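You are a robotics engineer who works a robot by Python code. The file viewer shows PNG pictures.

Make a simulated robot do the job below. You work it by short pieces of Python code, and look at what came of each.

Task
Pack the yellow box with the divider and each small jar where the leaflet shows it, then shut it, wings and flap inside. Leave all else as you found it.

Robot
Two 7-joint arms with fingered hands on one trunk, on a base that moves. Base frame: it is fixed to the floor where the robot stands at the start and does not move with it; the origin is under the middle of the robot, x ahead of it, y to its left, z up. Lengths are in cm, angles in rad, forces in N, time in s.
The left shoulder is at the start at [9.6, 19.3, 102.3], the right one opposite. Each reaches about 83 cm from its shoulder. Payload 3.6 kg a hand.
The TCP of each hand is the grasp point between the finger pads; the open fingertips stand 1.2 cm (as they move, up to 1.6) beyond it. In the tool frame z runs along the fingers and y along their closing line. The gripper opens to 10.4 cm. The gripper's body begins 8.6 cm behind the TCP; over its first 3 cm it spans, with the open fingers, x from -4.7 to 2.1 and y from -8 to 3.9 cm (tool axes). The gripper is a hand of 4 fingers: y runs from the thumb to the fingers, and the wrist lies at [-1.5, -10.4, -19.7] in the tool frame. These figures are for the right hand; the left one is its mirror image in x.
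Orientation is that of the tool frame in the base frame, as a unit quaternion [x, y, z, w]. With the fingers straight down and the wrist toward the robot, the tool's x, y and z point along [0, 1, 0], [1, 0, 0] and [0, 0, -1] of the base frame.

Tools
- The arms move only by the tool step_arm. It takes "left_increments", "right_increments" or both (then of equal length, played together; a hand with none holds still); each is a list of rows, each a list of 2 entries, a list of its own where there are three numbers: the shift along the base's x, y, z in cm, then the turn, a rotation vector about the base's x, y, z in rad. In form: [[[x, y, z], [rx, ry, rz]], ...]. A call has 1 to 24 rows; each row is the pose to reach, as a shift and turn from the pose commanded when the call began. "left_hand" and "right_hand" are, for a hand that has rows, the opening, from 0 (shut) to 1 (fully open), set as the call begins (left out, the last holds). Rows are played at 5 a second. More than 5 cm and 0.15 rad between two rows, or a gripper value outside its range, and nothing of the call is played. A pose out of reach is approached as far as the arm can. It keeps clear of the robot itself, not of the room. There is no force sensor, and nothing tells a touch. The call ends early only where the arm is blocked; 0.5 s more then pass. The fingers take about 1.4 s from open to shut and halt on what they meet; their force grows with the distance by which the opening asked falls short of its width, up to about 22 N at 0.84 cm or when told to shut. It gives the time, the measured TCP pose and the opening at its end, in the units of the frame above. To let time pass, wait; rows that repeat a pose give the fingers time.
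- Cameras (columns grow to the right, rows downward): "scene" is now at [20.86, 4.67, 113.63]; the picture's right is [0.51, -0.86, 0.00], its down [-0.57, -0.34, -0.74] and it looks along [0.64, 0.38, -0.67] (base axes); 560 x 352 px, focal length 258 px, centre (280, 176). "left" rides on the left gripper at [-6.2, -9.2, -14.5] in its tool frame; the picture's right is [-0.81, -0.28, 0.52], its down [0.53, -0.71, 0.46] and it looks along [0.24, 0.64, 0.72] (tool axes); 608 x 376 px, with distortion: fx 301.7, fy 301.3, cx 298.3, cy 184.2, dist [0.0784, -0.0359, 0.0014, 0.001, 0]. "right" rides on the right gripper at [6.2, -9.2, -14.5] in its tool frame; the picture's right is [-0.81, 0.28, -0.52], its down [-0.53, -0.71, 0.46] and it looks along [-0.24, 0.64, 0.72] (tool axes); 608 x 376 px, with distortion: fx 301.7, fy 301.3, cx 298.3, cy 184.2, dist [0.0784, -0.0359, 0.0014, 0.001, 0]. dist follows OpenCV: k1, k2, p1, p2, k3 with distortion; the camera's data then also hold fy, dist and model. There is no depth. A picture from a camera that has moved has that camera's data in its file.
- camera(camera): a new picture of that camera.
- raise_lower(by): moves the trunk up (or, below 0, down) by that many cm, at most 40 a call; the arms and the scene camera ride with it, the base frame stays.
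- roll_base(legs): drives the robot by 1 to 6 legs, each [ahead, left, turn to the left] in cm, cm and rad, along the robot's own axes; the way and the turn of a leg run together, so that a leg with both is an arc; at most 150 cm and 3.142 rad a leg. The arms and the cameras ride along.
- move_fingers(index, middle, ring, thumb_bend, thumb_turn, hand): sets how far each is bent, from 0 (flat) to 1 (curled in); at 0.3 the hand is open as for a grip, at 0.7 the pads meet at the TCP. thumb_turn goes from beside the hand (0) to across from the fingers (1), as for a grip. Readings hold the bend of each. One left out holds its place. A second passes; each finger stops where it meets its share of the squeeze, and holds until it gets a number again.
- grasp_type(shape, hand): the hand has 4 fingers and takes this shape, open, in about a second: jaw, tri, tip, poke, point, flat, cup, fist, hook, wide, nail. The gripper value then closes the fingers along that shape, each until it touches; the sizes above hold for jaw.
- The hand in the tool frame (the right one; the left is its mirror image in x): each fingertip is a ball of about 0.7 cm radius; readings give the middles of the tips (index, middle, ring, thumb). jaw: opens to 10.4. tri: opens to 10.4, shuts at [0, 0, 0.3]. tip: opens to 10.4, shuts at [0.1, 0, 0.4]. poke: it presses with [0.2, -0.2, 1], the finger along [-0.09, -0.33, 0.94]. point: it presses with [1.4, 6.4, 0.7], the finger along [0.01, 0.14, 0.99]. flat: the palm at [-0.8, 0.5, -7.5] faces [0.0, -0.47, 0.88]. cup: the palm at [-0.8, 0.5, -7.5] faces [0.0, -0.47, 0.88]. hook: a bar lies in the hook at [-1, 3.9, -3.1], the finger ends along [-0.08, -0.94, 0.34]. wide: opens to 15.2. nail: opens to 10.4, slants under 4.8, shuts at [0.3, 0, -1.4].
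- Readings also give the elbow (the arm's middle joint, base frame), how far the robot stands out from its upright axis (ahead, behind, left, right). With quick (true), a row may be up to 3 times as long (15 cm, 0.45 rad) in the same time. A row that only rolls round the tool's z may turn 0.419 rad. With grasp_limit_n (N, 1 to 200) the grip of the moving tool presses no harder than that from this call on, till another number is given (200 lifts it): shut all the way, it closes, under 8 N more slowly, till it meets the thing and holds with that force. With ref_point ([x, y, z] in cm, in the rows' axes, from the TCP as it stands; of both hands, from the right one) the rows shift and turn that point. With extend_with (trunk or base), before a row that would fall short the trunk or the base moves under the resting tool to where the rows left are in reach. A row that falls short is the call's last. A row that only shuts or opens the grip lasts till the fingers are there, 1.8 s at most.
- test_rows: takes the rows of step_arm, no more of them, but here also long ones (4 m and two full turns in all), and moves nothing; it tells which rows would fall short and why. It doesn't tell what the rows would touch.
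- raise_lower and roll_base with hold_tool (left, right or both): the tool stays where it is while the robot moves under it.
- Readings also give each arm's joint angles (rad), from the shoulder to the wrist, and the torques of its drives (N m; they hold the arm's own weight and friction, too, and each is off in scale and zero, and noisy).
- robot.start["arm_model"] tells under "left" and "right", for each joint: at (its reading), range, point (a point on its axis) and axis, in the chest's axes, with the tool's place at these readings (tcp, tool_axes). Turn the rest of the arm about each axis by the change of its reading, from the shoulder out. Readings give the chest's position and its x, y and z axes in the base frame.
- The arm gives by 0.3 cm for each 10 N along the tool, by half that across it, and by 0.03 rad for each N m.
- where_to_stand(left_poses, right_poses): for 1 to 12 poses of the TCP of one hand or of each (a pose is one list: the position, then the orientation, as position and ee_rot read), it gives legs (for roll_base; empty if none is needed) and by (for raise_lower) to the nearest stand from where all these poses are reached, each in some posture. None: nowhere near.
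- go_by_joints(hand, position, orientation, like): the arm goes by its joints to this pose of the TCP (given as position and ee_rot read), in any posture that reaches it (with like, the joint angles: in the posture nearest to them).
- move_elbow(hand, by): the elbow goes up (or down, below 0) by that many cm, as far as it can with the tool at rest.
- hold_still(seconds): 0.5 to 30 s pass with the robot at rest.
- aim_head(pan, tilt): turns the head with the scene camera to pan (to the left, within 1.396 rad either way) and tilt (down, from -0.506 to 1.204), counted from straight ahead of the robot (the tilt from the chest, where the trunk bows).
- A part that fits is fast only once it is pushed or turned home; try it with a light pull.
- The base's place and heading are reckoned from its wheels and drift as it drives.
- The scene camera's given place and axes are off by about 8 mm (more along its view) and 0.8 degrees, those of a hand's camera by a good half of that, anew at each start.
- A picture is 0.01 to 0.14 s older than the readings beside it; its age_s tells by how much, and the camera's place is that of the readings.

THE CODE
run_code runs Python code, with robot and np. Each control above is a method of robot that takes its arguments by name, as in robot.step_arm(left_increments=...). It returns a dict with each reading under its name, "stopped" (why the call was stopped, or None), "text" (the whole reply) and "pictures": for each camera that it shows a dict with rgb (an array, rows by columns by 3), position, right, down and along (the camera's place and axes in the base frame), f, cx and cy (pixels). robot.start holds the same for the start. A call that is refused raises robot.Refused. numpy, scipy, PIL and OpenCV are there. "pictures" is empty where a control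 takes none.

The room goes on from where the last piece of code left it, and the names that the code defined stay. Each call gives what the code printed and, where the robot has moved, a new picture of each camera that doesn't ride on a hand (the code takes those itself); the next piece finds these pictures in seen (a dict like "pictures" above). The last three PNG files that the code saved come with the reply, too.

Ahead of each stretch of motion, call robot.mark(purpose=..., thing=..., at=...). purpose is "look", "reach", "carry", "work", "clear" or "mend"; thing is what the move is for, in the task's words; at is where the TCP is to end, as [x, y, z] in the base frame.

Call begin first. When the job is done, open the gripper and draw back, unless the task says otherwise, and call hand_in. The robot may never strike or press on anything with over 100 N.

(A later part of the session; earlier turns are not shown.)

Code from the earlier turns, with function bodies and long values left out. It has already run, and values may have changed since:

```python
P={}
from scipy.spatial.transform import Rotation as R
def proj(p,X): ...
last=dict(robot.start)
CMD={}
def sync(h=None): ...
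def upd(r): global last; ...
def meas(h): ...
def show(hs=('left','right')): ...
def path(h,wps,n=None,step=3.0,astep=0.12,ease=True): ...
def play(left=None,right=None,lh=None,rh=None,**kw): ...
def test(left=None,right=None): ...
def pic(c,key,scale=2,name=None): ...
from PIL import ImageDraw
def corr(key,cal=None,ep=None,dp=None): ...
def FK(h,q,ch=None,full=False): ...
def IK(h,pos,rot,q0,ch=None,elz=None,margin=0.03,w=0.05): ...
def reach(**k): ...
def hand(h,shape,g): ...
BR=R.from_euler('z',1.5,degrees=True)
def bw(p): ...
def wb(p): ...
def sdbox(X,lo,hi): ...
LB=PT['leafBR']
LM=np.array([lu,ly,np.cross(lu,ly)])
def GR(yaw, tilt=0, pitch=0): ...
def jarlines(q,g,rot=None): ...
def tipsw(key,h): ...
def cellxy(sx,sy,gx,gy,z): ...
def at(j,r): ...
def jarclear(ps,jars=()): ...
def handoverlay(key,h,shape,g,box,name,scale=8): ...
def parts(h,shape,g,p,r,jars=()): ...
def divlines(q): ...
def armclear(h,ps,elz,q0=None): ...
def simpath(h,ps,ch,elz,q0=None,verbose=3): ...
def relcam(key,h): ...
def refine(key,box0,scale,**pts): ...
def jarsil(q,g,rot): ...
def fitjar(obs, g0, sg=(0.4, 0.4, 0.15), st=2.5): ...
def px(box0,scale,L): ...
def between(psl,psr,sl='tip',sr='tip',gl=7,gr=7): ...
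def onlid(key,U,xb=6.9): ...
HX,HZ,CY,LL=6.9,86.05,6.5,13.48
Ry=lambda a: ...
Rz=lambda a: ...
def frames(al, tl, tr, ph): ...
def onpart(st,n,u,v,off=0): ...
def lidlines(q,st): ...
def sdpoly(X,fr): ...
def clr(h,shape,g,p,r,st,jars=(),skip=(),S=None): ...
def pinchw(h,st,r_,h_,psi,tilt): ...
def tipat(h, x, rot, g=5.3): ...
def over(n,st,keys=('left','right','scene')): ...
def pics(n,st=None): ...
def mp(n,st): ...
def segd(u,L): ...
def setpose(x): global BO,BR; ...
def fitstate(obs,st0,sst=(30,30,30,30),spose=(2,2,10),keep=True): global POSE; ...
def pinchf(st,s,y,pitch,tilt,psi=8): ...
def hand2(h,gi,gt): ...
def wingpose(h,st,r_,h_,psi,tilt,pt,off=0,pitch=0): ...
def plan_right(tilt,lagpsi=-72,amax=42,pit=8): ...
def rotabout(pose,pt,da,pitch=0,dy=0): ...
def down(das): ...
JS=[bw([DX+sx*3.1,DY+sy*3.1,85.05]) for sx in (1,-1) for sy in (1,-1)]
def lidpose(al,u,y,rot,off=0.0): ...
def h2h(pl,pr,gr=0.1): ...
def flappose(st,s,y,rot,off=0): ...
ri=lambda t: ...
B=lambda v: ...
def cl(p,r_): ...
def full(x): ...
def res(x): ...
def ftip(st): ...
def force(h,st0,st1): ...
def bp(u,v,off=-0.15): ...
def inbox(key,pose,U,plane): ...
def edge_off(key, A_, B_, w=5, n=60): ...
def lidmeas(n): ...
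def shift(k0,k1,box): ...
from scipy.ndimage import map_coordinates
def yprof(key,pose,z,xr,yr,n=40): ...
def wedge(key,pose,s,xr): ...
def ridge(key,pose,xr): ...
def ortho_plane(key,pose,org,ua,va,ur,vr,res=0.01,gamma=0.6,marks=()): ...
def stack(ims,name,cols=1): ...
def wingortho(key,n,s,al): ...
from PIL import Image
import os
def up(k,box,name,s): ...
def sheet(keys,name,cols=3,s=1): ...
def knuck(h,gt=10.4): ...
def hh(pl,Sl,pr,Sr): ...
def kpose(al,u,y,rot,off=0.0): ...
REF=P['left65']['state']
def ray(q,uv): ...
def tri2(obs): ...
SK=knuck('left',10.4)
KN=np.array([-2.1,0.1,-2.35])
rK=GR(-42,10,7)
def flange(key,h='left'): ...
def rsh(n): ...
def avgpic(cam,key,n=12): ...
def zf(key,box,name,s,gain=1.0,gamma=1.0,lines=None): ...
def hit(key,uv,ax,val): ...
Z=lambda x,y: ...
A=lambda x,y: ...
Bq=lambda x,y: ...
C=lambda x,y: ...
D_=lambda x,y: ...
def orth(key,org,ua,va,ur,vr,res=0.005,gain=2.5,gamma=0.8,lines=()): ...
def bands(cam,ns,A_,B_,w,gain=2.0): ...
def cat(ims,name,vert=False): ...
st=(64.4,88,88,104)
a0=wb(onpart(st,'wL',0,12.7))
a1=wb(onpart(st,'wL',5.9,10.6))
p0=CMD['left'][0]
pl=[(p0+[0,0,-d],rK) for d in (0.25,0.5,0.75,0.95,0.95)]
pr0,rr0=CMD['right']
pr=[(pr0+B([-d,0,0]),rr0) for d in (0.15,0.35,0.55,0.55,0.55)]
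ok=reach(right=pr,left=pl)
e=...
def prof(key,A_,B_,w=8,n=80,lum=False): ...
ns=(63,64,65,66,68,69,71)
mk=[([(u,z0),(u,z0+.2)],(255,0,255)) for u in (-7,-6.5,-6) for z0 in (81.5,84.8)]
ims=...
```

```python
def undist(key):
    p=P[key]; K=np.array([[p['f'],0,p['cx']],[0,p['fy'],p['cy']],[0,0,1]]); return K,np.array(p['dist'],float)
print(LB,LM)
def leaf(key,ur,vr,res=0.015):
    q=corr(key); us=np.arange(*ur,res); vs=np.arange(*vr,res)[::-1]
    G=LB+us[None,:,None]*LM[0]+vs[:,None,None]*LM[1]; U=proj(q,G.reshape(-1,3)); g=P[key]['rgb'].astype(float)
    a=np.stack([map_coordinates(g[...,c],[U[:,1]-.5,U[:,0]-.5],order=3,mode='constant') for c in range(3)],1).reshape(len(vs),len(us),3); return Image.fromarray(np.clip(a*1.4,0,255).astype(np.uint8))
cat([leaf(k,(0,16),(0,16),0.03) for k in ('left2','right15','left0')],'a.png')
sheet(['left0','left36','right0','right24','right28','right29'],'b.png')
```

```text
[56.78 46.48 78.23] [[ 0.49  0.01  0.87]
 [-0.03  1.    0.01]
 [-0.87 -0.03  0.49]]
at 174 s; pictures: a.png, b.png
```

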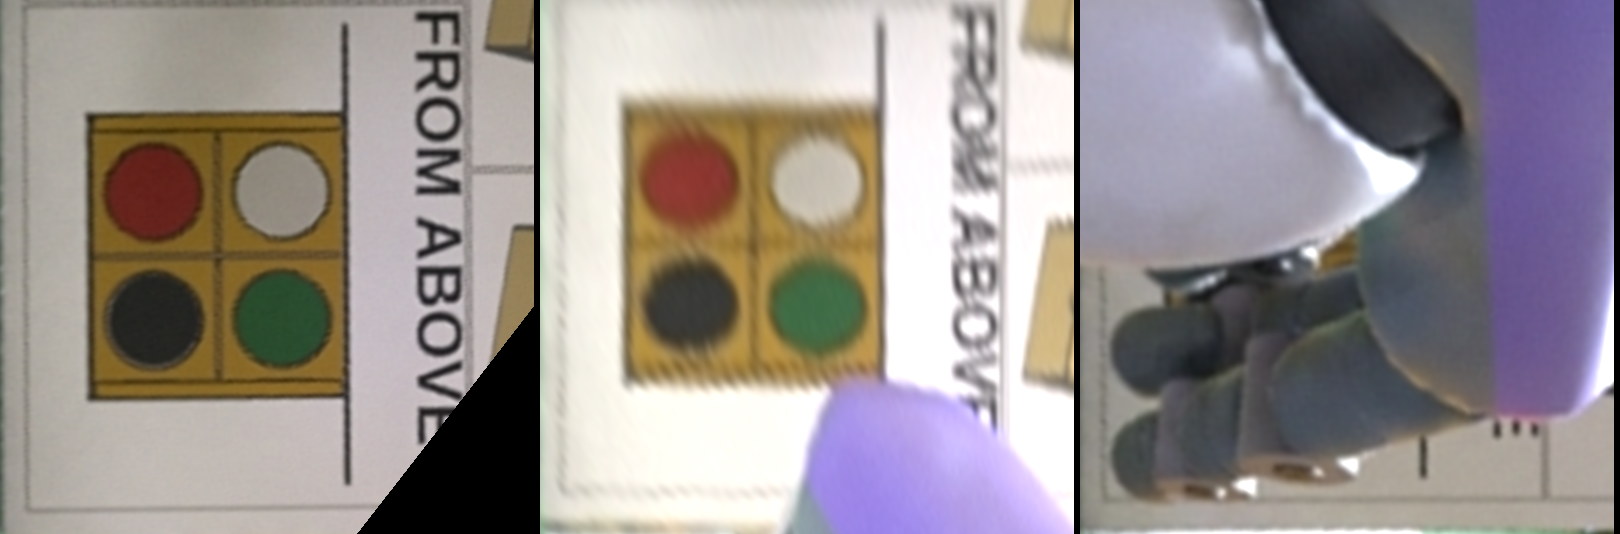

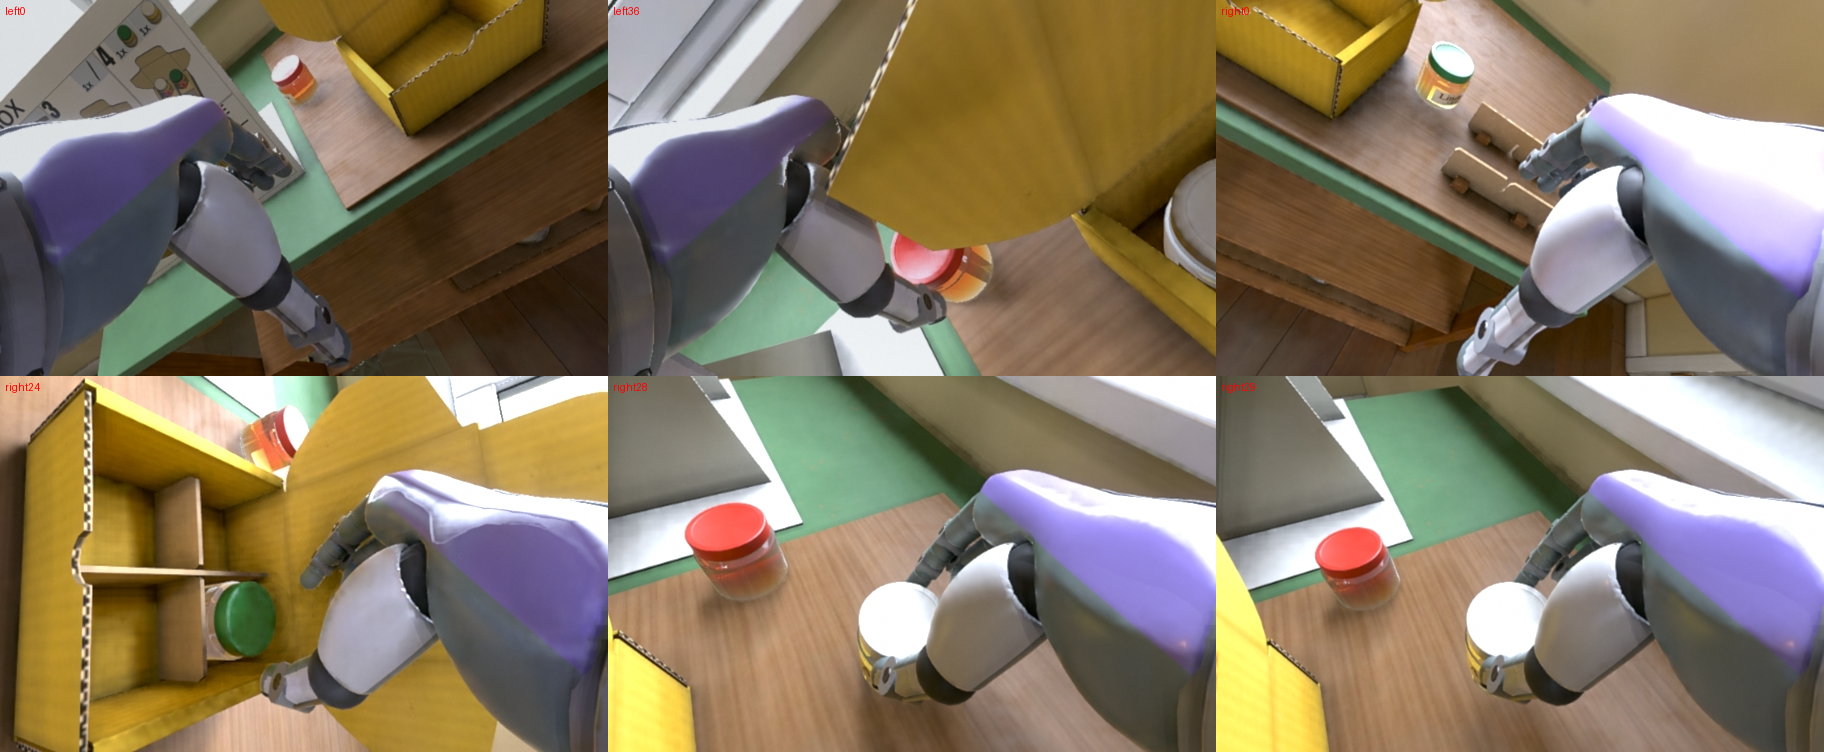

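```python
def lidm(n):
    k='scene%d'%n
    a=np.mean([edge_off(k,(226,190.9),(246,190.0),4),edge_off(k,(288,188.0),(310,187.0),4)]); b=shift('scene65',k,(355,190,450,255))[1]*0.5+shift('scene65',k,(50,150,135,225))[1]*0.5
    return round(a,2),round(b,2),round(a-b,2),edge_off(k,(226,257.6),(246,257),3)
for n in range(59,72): print(n,lidm(n),force('left',REF,P['left%d'%n]['state']))
```

```text
59 (np.float64(-0.44), np.float64(0.62), np.float64(-1.07), 0.41) [ 1.9  1.7 14.1]
60 (np.float64(-0.2), np.float64(0.58), np.float64(-0.78), 0.25) [ 2.4  3.  18. ]
61 (np.float64(-0.0), np.float64(0.62), np.float64(-0.63), 0.5) [ 3.9  1.  11.1]
62 (np.float64(0.0), np.float64(0.62), np.float64(-0.62), 0.5) [ 3.9  1.  11.1]
63 (np.float64(-1.66), np.float64(-0.01), np.float64(-1.64), -0.27) [ 0.3 -0.7  0.2]
64 (np.float64(-1.85), np.float64(-0.0), np.float64(-1.85), -0.29) [ 0.5 -0.1  0.4]
65 (np.float64(-2.16), np.float64(0.0), np.float64(-2.17), -0.28) [-0. -0. -0.]
66 (np.float64(-1.58), np.float64(-0.06), np.float64(-1.53), -0.25) [ 2.7 -0.4 10. ]
67 (np.float64(-0.86), np.float64(-0.16), np.float64(-0.7), -0.3) [ 3.2  1.9 24. ]
68 (np.float64(-0.86), np.float64(-0.16), np.float64(-0.7), -0.3) [ 3.2  1.9 24. ]
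69 (np.float64(-0.4), np.float64(-0.25), np.float64(-0.15), -0.5) [ 5.6  3.  40.4]
70 (np.float64(-0.2), np.float64(-0.12), np.float64(-0.09), -0.23) [ 6.4 -1.6  3.6]
71 (np.float64(-0.19), np.float64(-0.11), np.float64(-0.08), -0.24) [ 6.4 -1.6  3.6]
at 174 s; pictures: none, as the robot has not moved
```

```python
tgt=(np.array([55.46,25.97,86.65]),rK)
pl=path('left',[tgt],n=6); pl=pl+[pl[-1]]
pr=path('right',[(np.array([49.55,22.9,87.6]),rr0)],n=4)
ok=reach(right=pr+[pr[-1]]*3,left=pl); print(ok)
robot.mark(purpose='work',thing='lid of the yellow box (steady press past the snug divider ends)',at=[55.5,26.0,86.7])
r=play(left=pl,right=pr); pics(72); print(lidm(72),force('left',REF,P['left72']['state']))
if not r['stopped']:
    upd(robot.hold_still(seconds=4)); pics(73); print(lidm(73),force('left',REF,P['left73']['state'])); show(['left','right'])
    up('right73',(0,0,608,376),'v_right.png',2); up('scene73',(140,60,420,280),'v_scene.png',4); up('left73',(0,0,608,376),'v_left.png',2)
```

```text
every row is in reach
left fingertips at the last pose, as now bent (base frame): [[55.8, 26.3, 92.2], [56.6, 27.5, 91.9], [57.5, 28.9, 92.2], [55.9, 24.0, 88.1]]
right fingertips at the last pose, as now bent (base frame): [[50.2, 22.0, 87.8], [45.0, 22.1, 89.3], [43.5, 21.6, 88.2], [49.1, 24.4, 87.2]]
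True
(np.float64(-0.09), np.float64(-0.18), np.float64(0.09), -0.36) [11.   9.9 41.6]
(np.float64(0.21), np.float64(-0.15), np.float64(0.36), -0.22) [ 7.7  1.9 31.3]
t 180.3 stopped None
left [55.81 25.95 88.2 ] rpy [-10.84   6.21 -42.1 ] cmd [55.46 25.97 86.65] gap 9.58 fist elbow [38.68, 60.19, 112.24] 
   q [-0.508, 2.454, 1.222, 1.906, 1.773, -0.845, 0.513] tips [[-0.66, -0.42, -5.78], [0.94, -0.73, -5.77], [2.44, -0.95, -6.32], [-1.87, 2.0, -2.35]]
right [49.54 22.95 87.68] rpy [ 59.35 -12.18 -68.34] cmd [49.55 22.9  87.6 ] gap 1.23 tip elbow [25.34, 7.78, 73.26] 
   q [0.96, -0.035, -1.143, 2.34, -1.18, -1.979, 1.777] tips [[0.18, 1.37, 0.4], [-0.86, -0.43, -4.76], [-2.48, -0.68, -5.45], [-0.02, -1.41, 0.29]]
at 180 s; pictures: scene, v_right.png, v_scene.png, v_left.png
```

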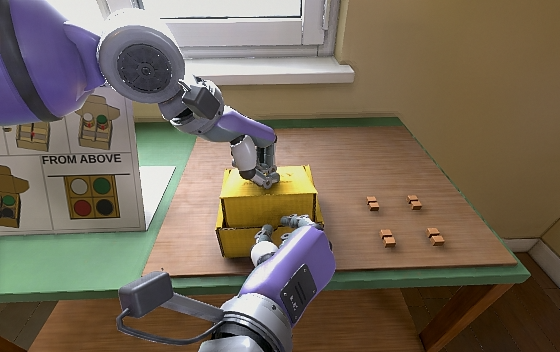

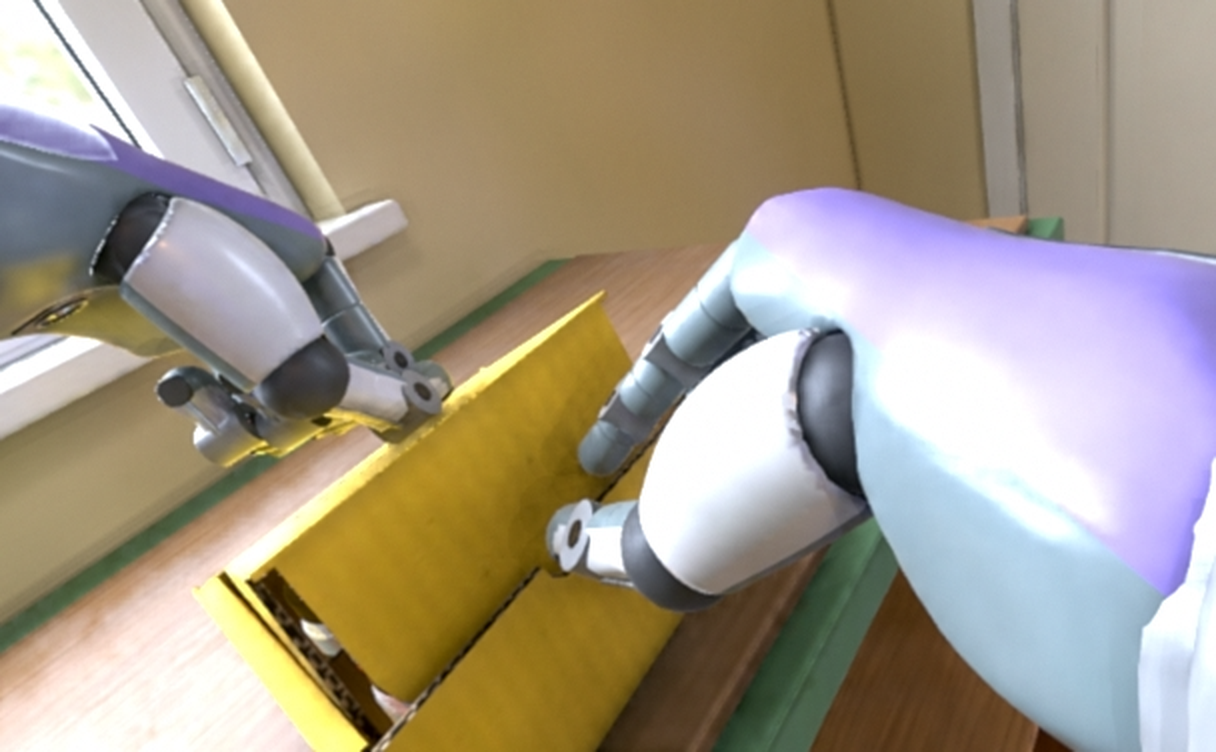

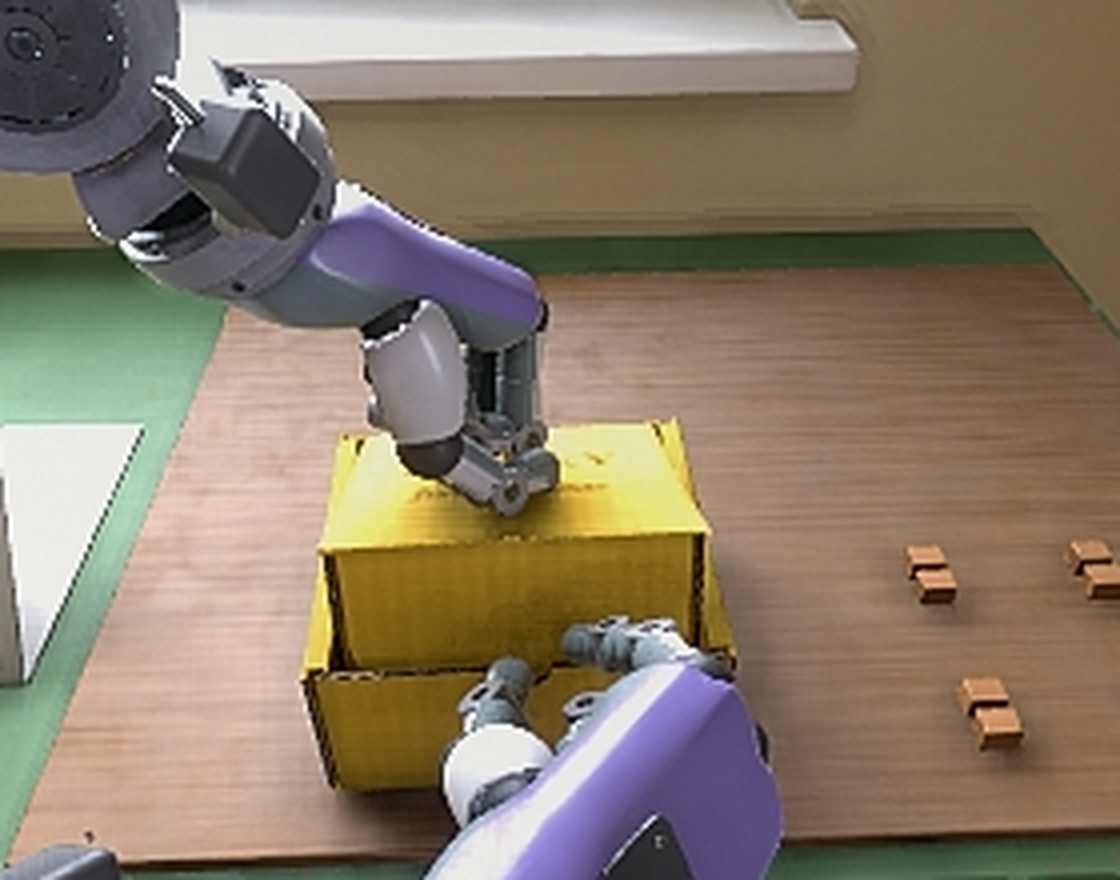

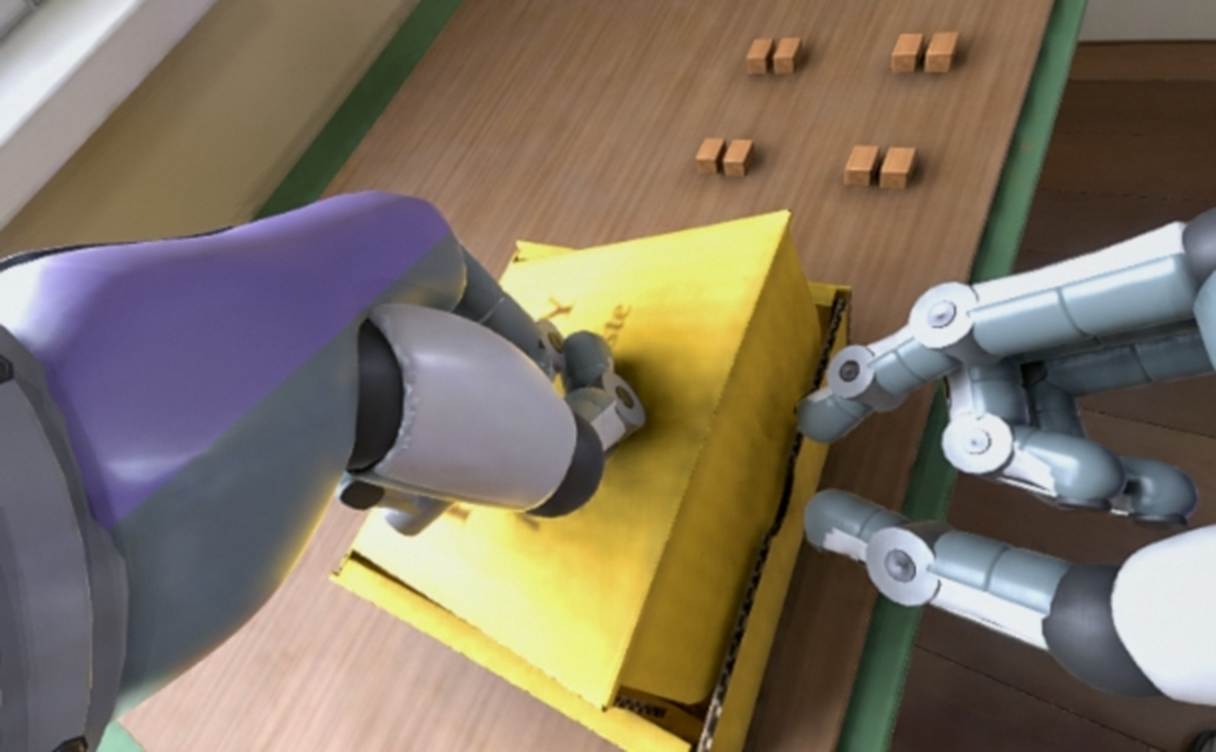

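```python
def alpha(n,lo=60,hi=93,off=0):
    k='scene%d'%n; q=corr(k); g=P[k]['rgb'].astype(float)[...,:2].mean(2); als=np.arange(lo,hi,0.05); v=[]
    ys=np.r_[np.linspace(-5.5,-2.5,25),np.linspace(3.2,5.5,20)]
    for a in als:
        o,u,w,c,_=frames(a,88,88,100)['lid']; U=proj(q,o+u*13.48+np.outer(ys,w)); v.append(map_coordinates(g,[U[:,1]-.5,U[:,0]-.5],order=1).mean())
    from scipy.ndimage import gaussian_filter1d
    d=gaussian_filter1d(np.array(v),6,order=1); return round(float(als[d.argmin()])+off,2)
print([(n,alpha(n)) for n in (62,65,67,69,72,73)])
pm,rm=meas('left'); print(wb(pm+rm.apply(KN)).round(2))
SR=hand('right','tip',1.3)
for da in (0,5,10,15,21):
    ps=rotabout((pm,rK),KN,da); q,e=IK('left',ps[0],ps[1],np.array(last['left_joint angles']))
    print(da,ps[0].round(2),hh(ps,SK,CMD['right'],SR),clr('left','tip',10,*ps,(69+da,88,88,95),JS,skip=[('lid',range(34,38)),('flap',range(34,38))],S=SK),q.round(2))
print(last['chest position'],last['right_joint angles'])
qr=np.array(last['right_joint angles']); p,r_,pts,ax=FK('right',qr,None,True); print(pts.round(1))
```

```text
[(62, 64.35), (65, 63.6), (67, 64.45), (69, 64.85), (72, 64.95), (73, 68.7)]
[-2.84  0.01 90.88]
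0 [55.81 25.95 88.2 ] (4.4, 36, 0) [(0.63, 'lid', 38), (1.61, 'flap', 38), (3.12, 'wL', 24)] [-0.5   2.47  1.22  1.9   1.77 -0.86  0.52]
5 [55.43 25.93 87.33] (3.7, 36, 0) [(0.67, 'lid', 38), (1.7, 'flap', 38), (2.93, 'wL', 24)] [-0.51  2.46  1.21  1.92  1.74 -0.84  0.54]
10 [55.13 25.91 86.44] (3.1, 36, 0) [(0.7, 'lid', 38), (1.78, 'flap', 38), (2.47, 'jar3', 34)] [-0.52  2.46  1.19  1.94  1.71 -0.82  0.57]
15 [54.9  25.9  85.51] (2.7, 36, 0) [(0.37, 'lid', 28), (1.55, 'jar3', 34), (1.86, 'flap', 38)] [-0.53  2.46  1.18  1.95  1.68 -0.81  0.58]
21 [54.74 25.89 84.39] (2.7, 36, 0) [(-0.16, 'lid', 28), (0.42, 'jar3', 34), (0.99, 'jar0', 28)] [-0.55  2.46  1.17  1.97  1.65 -0.79  0.6 ]
[13.03, 23.2, 103.72] [0.96, -0.035, -1.143, 2.34, -1.18, -1.979, 1.777]
[[ 14.6  10.7 102.5]
 [ 14.6   3.9 102.5]
 [ 17.6   4.3  93.7]
 [ 25.6   7.6  73.4]
 [ 27.6  15.4  78.9]
 [ 28.7  27.7  94.1]
 [ 33.5  25.6  92.6]]
at 180 s; pictures: none, as the robot has not moved
```

```python
from scipy.spatial.transform import Slerp
def slerp(r0,r1,t): return Slerp([0,1],R.concatenate([r0,r1]))(t)
SRo=hand('right','tip',6)
best=None
for end,ang in [((50,8,96),(-10,0,-15)),((50,6,96),(-20,0,-25)),((52,7,95),(-30,0,-25)),((50,5,97),(0,0,-10)),((52,4,94),(-20,-10,-35))]:
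    rE=GR(*ang); r0=CMD['right'][1]
    pr=path('right',[(np.array([48.6,21.3,89.3]),slerp(r0,rE,0.15)),(np.array([48.6,15,93.0]),slerp(r0,rE,0.55)),(np.array(end,float),rE)],step=2.5,astep=0.1)
    cl=[clr('right','tip',0,*p,(70,88,88,100),JS,S=SR if i<3 else SRo)[0] for i,p in enumerate(pr)]; h=[hh(meas('left'),SK,p,SRo)[0] for p in pr]
    q=qr.copy(); qs=[]
    for p in pr: q,e=IK('right',p[0],p[1],q); qs.append(np.r_[q,e])
    qs=np.array(qs); t=test(right=pr[:24])
    print(end,ang,len(pr),min(cl),[c[0] for c in cl[:6]],min(h),'q4max',qs[:,3].max().round(2),'q6min',qs[:,5].min().round(2),'err',qs[:,7].max().round(2),qs[-1].round(2))
```

```text
right hand would fall short: row 4, 5, 6, 7, 8, 9, 10, 11, 12, 13, 14, 15 (row 4: joint 4, 6 at its end (1 is at the shoulder); short by 0.3 cm and 0.017 rad; the last pose is in reach with the trunk moved by -5.0 cm; with extend_with the robot looks for a place from which the rows are in reach)
right fingertips at the last pose, as now bent (base frame): [[51.2, 8.0, 96.0], [48.1, 7.7, 100.5], [47.3, 6.1, 101.2], [48.6, 8.4, 95.4]]
(50, 8, 96) (-10, 0, -15) 15 (0.76, 'lid', 0) [0.82, 1.31, 1.62, 0.76, 1.28, 2.35] 5.0 q4max 2.48 q6min -1.98 err 5.84 [ 1.21 -0.37 -0.25  2.48 -0.79 -1.98 -0.22  5.84]
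right hand would fall short: row 5, 6, 7, 8, 9, 10, 11, 12, 13, 14 (row 5: joint 4, 6 at its end (1 is at the shoulder); short by 0.9 cm and 0.052 rad; the last pose is in reach with the trunk moved by -10.0 cm; with extend_with the robot looks for a place from which the rows are in reach)
right fingertips at the last pose, as now bent (base frame): [[51.1, 5.8, 96.3], [47.3, 6.2, 100.2], [46.2, 4.8, 100.8], [48.7, 6.6, 95.2]]
(50, 6, 96) (-20, 0, -25) 14 (0.87, 'flap', 0) [0.87, 1.4, 1.69, 1.03, 1.87, 3.15] 5.1 q4max 2.48 q6min -1.98 err 3.97 [ 1.24 -0.37 -0.3   2.48 -0.98 -1.98 -0.19  3.86]
right hand would fall short: row 6, 7, 8, 9, 10, 11, 12, 13 (row 6: joint 4, 6 at its end (1 is at the shoulder); short by 2.0 cm and 0.105 rad; another posture of the arm reaches the last pose; with extend_with the robot looks for a place from which the rows are in reach)
right fingertips at the last pose, as now bent (base frame): [[53.0, 6.6, 95.3], [49.4, 7.7, 99.2], [48.0, 6.5, 99.8], [50.8, 7.7, 94.2]]
(52, 7, 95) (-30, 0, -25) 13 (0.92, 'flap', 0) [0.92, 1.49, 1.75, 1.36, 2.54, 4.07] 5.2 q4max 2.48 q6min -1.98 err 1.92 [ 1.21 -0.37 -0.35  2.48 -1.06 -1.98 -0.07  0.39]
right hand would fall short: row 5, 6, 7, 8, 9, 10, 11, 12, 13, 14, 15, 16, 17 (row 5: joint 4, 6 at its end (1 is at the shoulder); short by 1.3 cm and 0.105 rad; another posture of the arm reaches the last pose; with extend_with the robot looks for a place from which the rows are in reach)
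right fingertips at the last pose, as now bent (base frame): [[51.2, 5.3, 96.9], [48.6, 4.4, 101.6], [48.2, 2.7, 102.4], [48.5, 5.2, 96.5]]
(50, 5, 97) (0, 0, -10) 17 (0.64, 'flap', 0) [0.76, 1.18, 1.53, 0.64, 0.68, 1.25] 5.0 q4max 2.48 q6min -1.98 err 8.26 [ 1.27 -0.37 -0.02  2.48 -0.58 -1.98 -0.43  8.26]
right hand would fall short: row 4, 5, 6, 7, 8, 9, 10, 11, 12, 13 (row 4: joint 4, 6 at its end (1 is at the shoulder); short by 0.4 cm and 0.017 rad; the last pose is in reach with the trunk moved by -20.0 cm; with extend_with the robot looks for a place from which the rows are in reach)
right fingertips at the last pose, as now bent (base frame): [[53.1, 3.9, 94.5], [48.5, 3.7, 97.5], [47.4, 2.1, 97.8], [50.9, 4.6, 93.0]]
(52, 4, 94) (-20, -10, -35) 13 (0.92, 'flap', 0) [0.92, 1.49, 1.75, 1.4, 2.65, 4.19] 5.1 q4max 2.48 q6min -1.98 err 6.36 [ 1.25 -0.37 -0.04  2.48 -0.66 -1.89 -0.16  5.99]
at 180 s; pictures: scene
```

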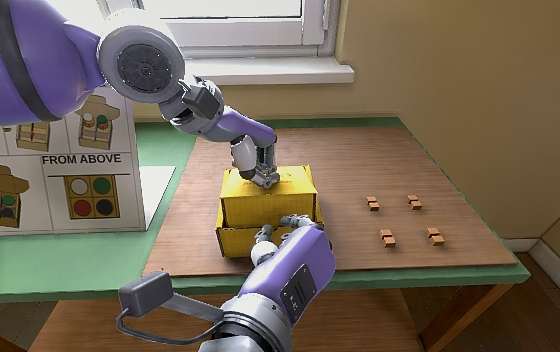

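```python
def presscmd(lag,adv=0.0):
    pm,_=meas('left'); ps=rotabout((pm,rK),KN,adv); return (ps[0]+np.array([-0.17*lag,0.0,-lag]),rK)
pic('scene','scene74'); show(['left']); print(alpha(74))
pr=path('right',[(CMD['right'][0]+[-1.1,0.2,0.5],CMD['right'][1])],n=4)
a=presscmd(2.3); b=presscmd(2.3,2.0)
pl=path('left',[a],n=3,ease=False)+[(a[0]+(b[0]-a[0])*t,rK) for t in np.linspace(0,1,11)[1:]]
ok=reach(right=pr+[pr[-1]]*9,left=pl); print(ok)
if ok:
    robot.mark(purpose='work',thing='lid of the yellow box',at=[54.7,25.9,84.4])
    r=play(left=pl,right=pr); pics(75); print(alpha(75),force('left',REF,P['left75']['state'])); show(['left','right'])
    up('right75',(0,0,608,376),'v_right.png',2); up('scene75',(140,60,420,280),'v_scene.png',4); up('left75',(0,0,608,376),'v_left.png',2)
```

```text
t 180.3 stopped None
left [55.81 25.95 88.2 ] rpy [-10.84   6.21 -42.1 ] cmd [55.46 25.97 86.65] gap 9.58 fist elbow [38.68, 60.19, 112.24] 
   q [-0.508, 2.454, 1.222, 1.906, 1.773, -0.845, 0.513] tips [[-0.66, -0.42, -5.78], [0.94, -0.73, -5.77], [2.44, -0.95, -6.32], [-1.87, 2.0, -2.35]]
68.7
every row is in reach
left fingertips at the last pose, as now bent (base frame): [[55.6, 26.2, 91.1], [56.4, 27.5, 90.8], [57.3, 28.9, 91.1], [55.9, 23.5, 87.6]]
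right fingertips at the last pose, as now bent (base frame): [[49.1, 22.2, 88.3], [43.9, 22.3, 89.8], [42.4, 21.8, 88.7], [48.0, 24.6, 87.7]]
True
71.3 [ 5.7  6.  44.1]
t 183.1 stopped None
left [55.57 25.97 87.63] rpy [-11.14   5.81 -42.34] cmd [55.26 25.94 85.56] gap 9.58 fist elbow [38.86, 60.29, 111.97] 
   q [-0.515, 2.449, 1.211, 1.92, 1.758, -0.822, 0.522] tips [[-0.66, -0.42, -5.78], [0.94, -0.73, -5.77], [2.44, -0.95, -6.32], [-1.86, 2.14, -2.43]]
right [48.22 23.3  88.32] rpy [ 59.38 -12.02 -68.38] cmd [48.45 23.1  88.1 ] gap 1.23 tip elbow [25.56, 8.05, 73.75] 
   q [0.965, -0.051, -1.18, 2.358, -1.218, -2.016, 1.752] tips [[0.18, 1.37, 0.4], [-0.86, -0.43, -4.76], [-2.48, -0.68, -5.45], [-0.02, -1.41, 0.29]]
at 183 s; pictures: scene, v_right.png, v_scene.png, v_left.png
```

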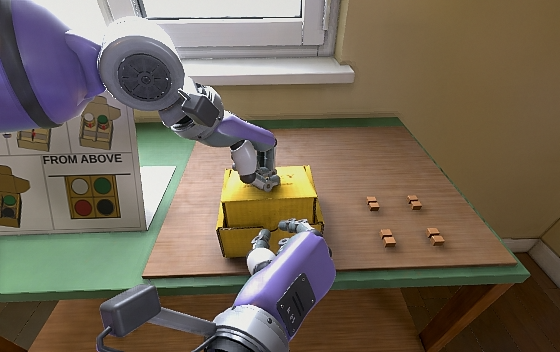

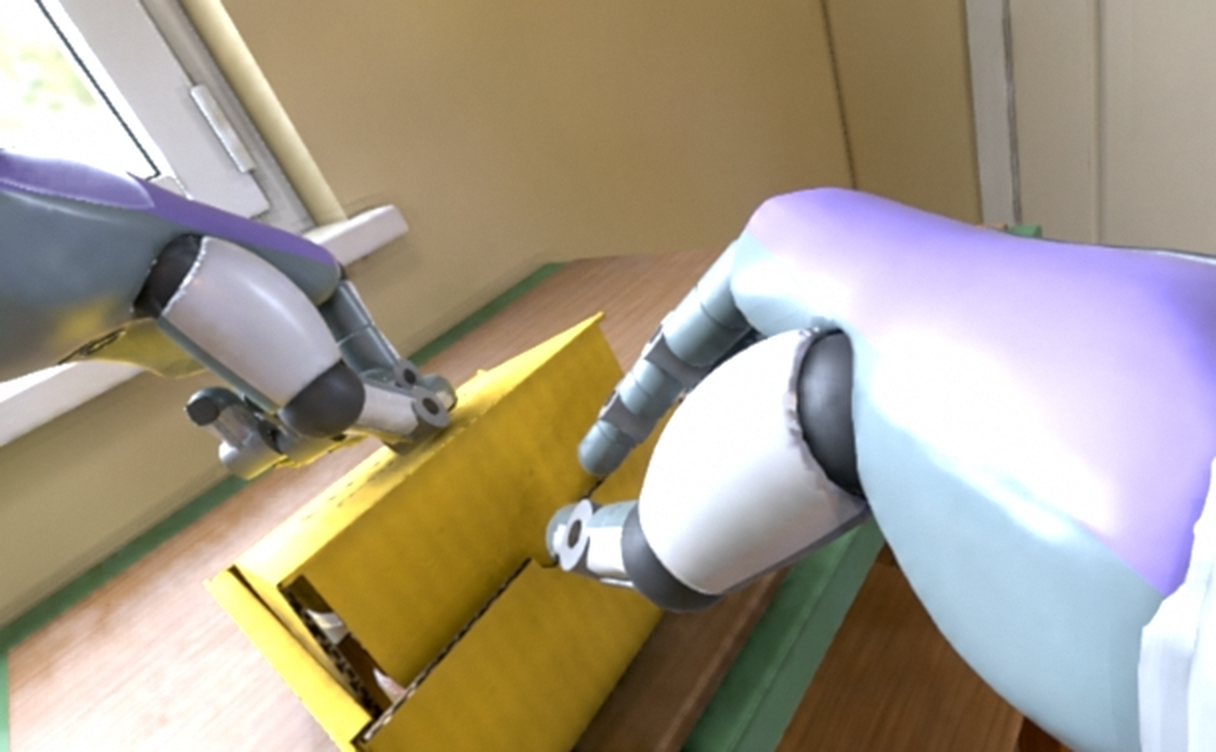

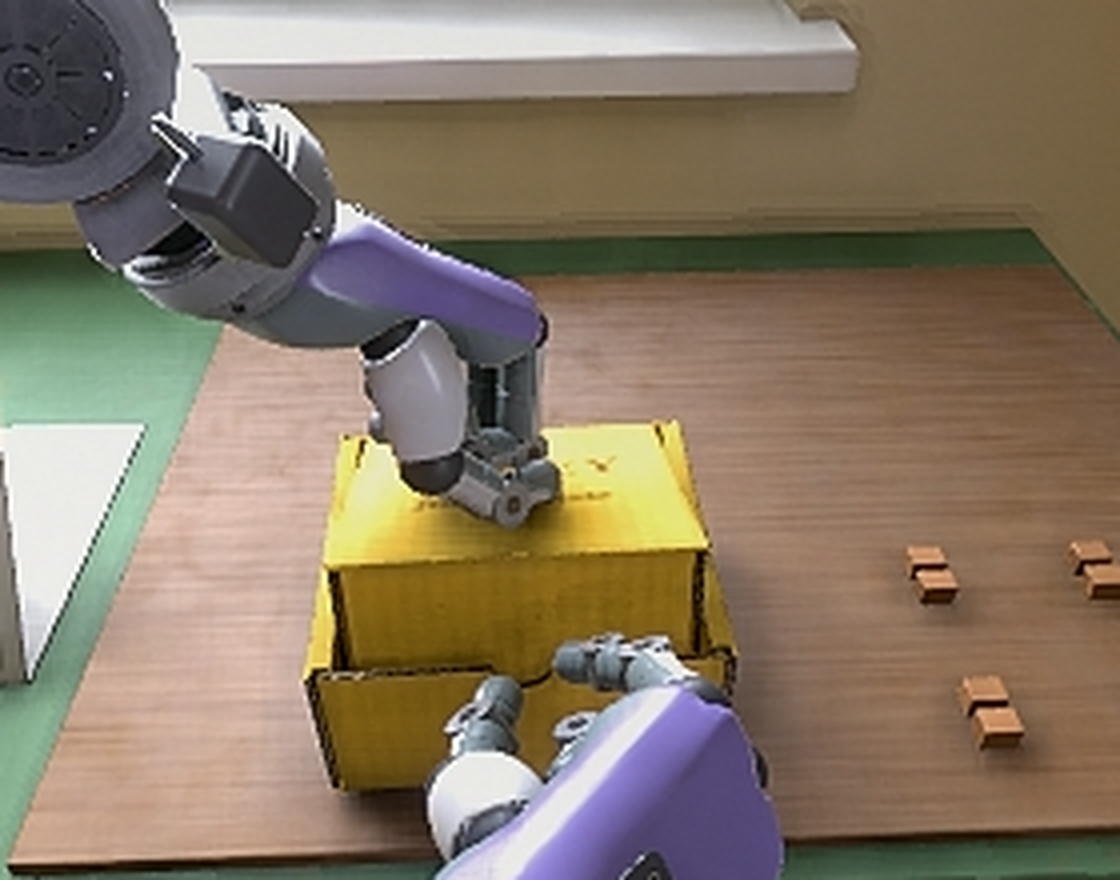

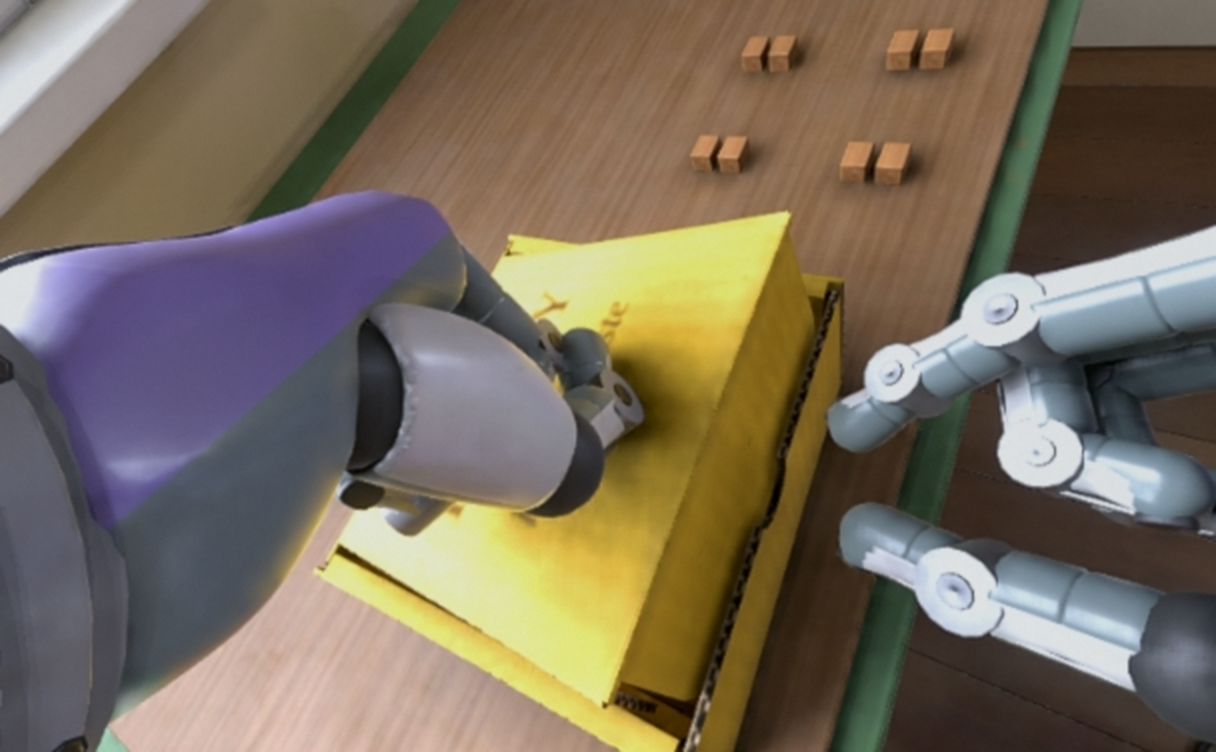

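```python
def step_press(n,lag,adv,nrows=15):
    a=presscmd(lag); b=presscmd(lag,adv)
    pl=path('left',[a],n=2,ease=False)+[(a[0]+(b[0]-a[0])*t,rK) for t in np.linspace(0,1,nrows-1)[1:]]
    r=play(left=pl)
    if r['stopped']: sync('left')
    pics(n); s=P['left%d'%n]['state']; print(n,'t',last['time_s'],'alpha',alpha(n),'F',force('left',REF,s),'z',s['left_position'],'lag',round(s['left_position'][2]-CMD['left'][0][2],2),'thumb',s['left_fingertips'][3]); return r
def views(n):
    up('right%d'%n,(0,0,608,376),'v_right.png',2); up('scene%d'%n,(140,60,420,280),'v_scene.png',4); up('left%d'%n,(0,0,608,376),'v_left.png',2)
step_press(76,2.2,2.0); views(76)
```

```text
76 t 186.2 alpha 73.9 F [ 3.6  5.5 44.7] z [55.3, 25.83, 87.28] lag 2.2 thumb [-1.86, 2.14, -2.43]
at 186 s; pictures: scene, v_right.png, v_scene.png, v_left.png
```

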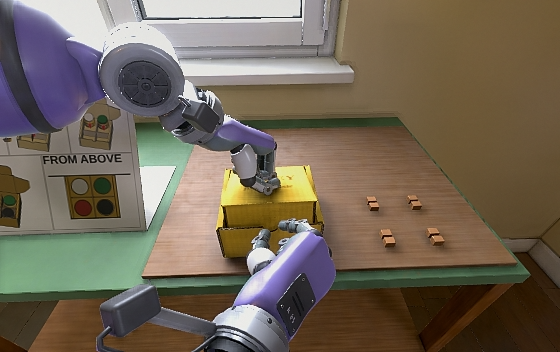

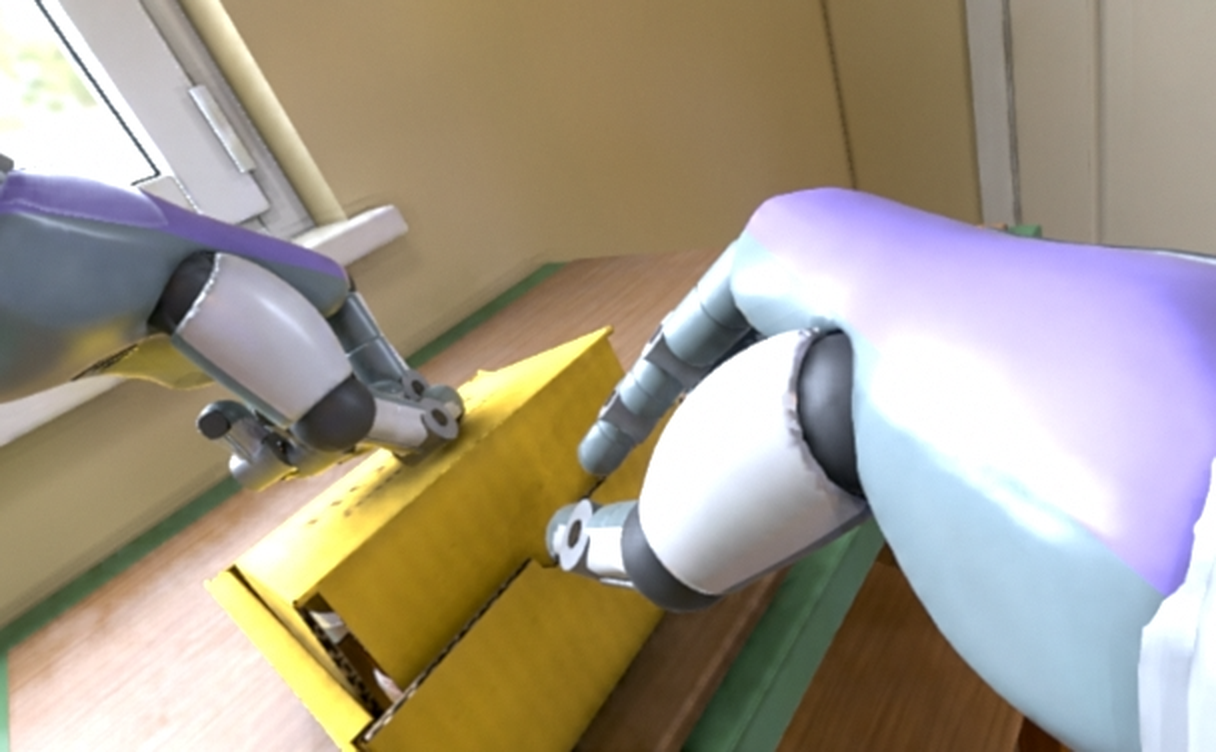

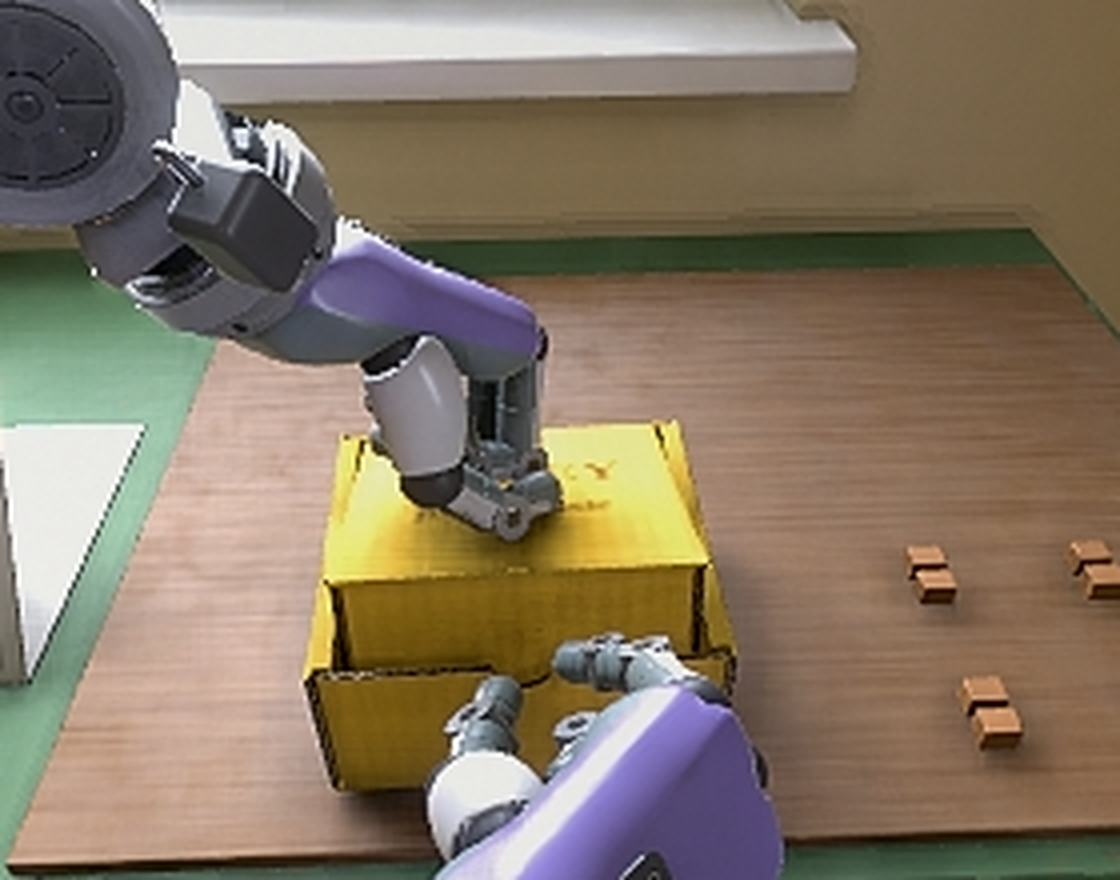

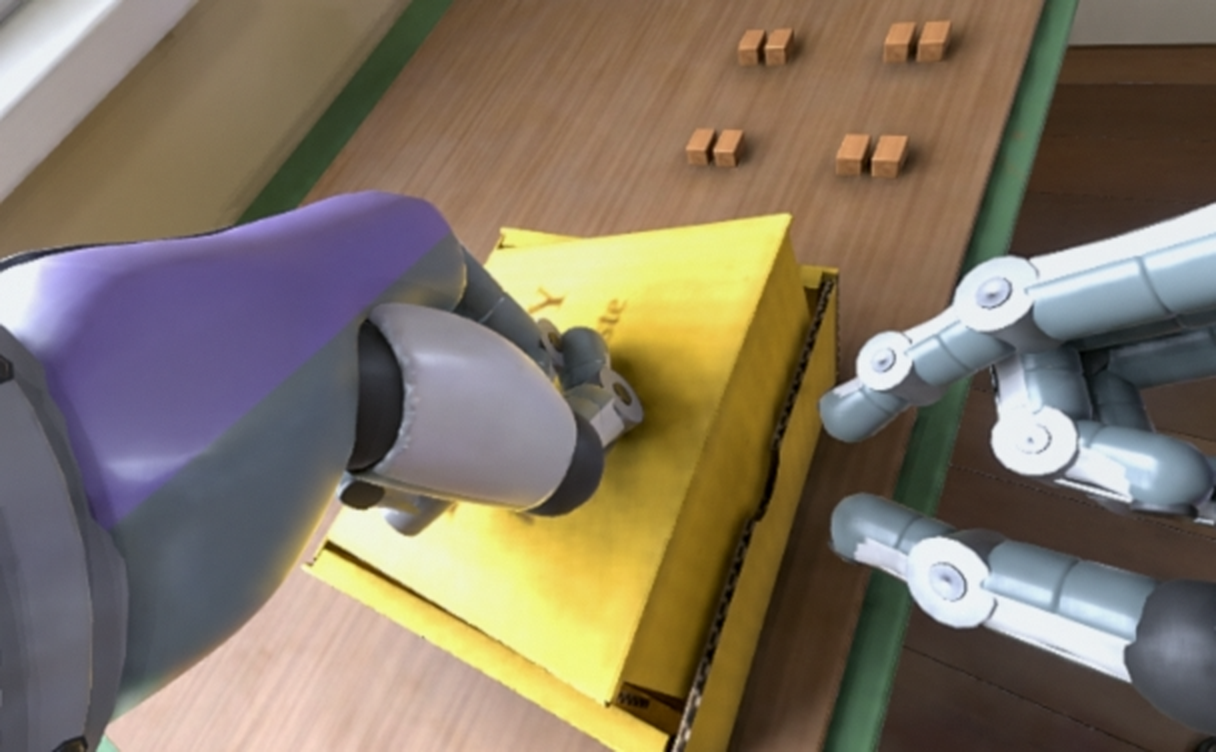

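```python
def rKa(al): return GR(-42,float(np.interp(al,[74,90],[10,1])),7)
def presscmd2(al,lag,adv):
    pm,rm=meas('left'); c=pm+rm.apply(KN); H=bw([HX,0,HZ]); c2=H+(BR*Ry(-adv)*BR.inv()).apply(c-H); r=rKa(al+adv)
    return (c2-r.apply(KN)+np.array([-0.15*lag,0.0,-lag]),r)
def step_press(n,al,lag,adv,nrows=24):
    a=CMD['left']; a1=presscmd2(al,lag,0); b=presscmd2(al,lag,adv)
    pl=[]
    for i in range(1,nrows+1):
        t=i/nrows; w=min(1,i/4); p=a1[0]+(b[0]-a1[0])*t+(a[0]-a1[0])*(1-w); pl.append((p,slerp(a[1],b[1],t)))
    r=play(left=pl)
    if r['stopped']: sync('left')
    pics(n); s=P['left%d'%n]['state']; an=alpha(n,lo=al-1,hi=min(al+10,93)); print(n,'t',last['time_s'],'alpha',an,'F',force('left',REF,s),'z',s['left_position'],'lag',round(s['left_position'][2]-CMD['left'][0][2],2),'thumb',s['left_fingertips'][3]); return an,r
al=73.9
for n in (77,78):
    an,r=step_press(n,al,2.1,3.4); d=an-al; al=an
    if r['stopped'] or d<1.5: break
views(n)
```

```text
77 t 191.5 alpha 77.8 F [ 7.9  3.8 41.4] z [55.22, 25.85, 86.67] lag 2.01 thumb [-1.86, 2.14, -2.43]
78 t 196.4 alpha 80.95 F [ 7.2  4.7 44.8] z [55.04, 25.98, 86.13] lag 2.08 thumb [-1.86, 2.14, -2.43]
at 196 s; pictures: scene, v_right.png, v_scene.png, v_left.png
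```

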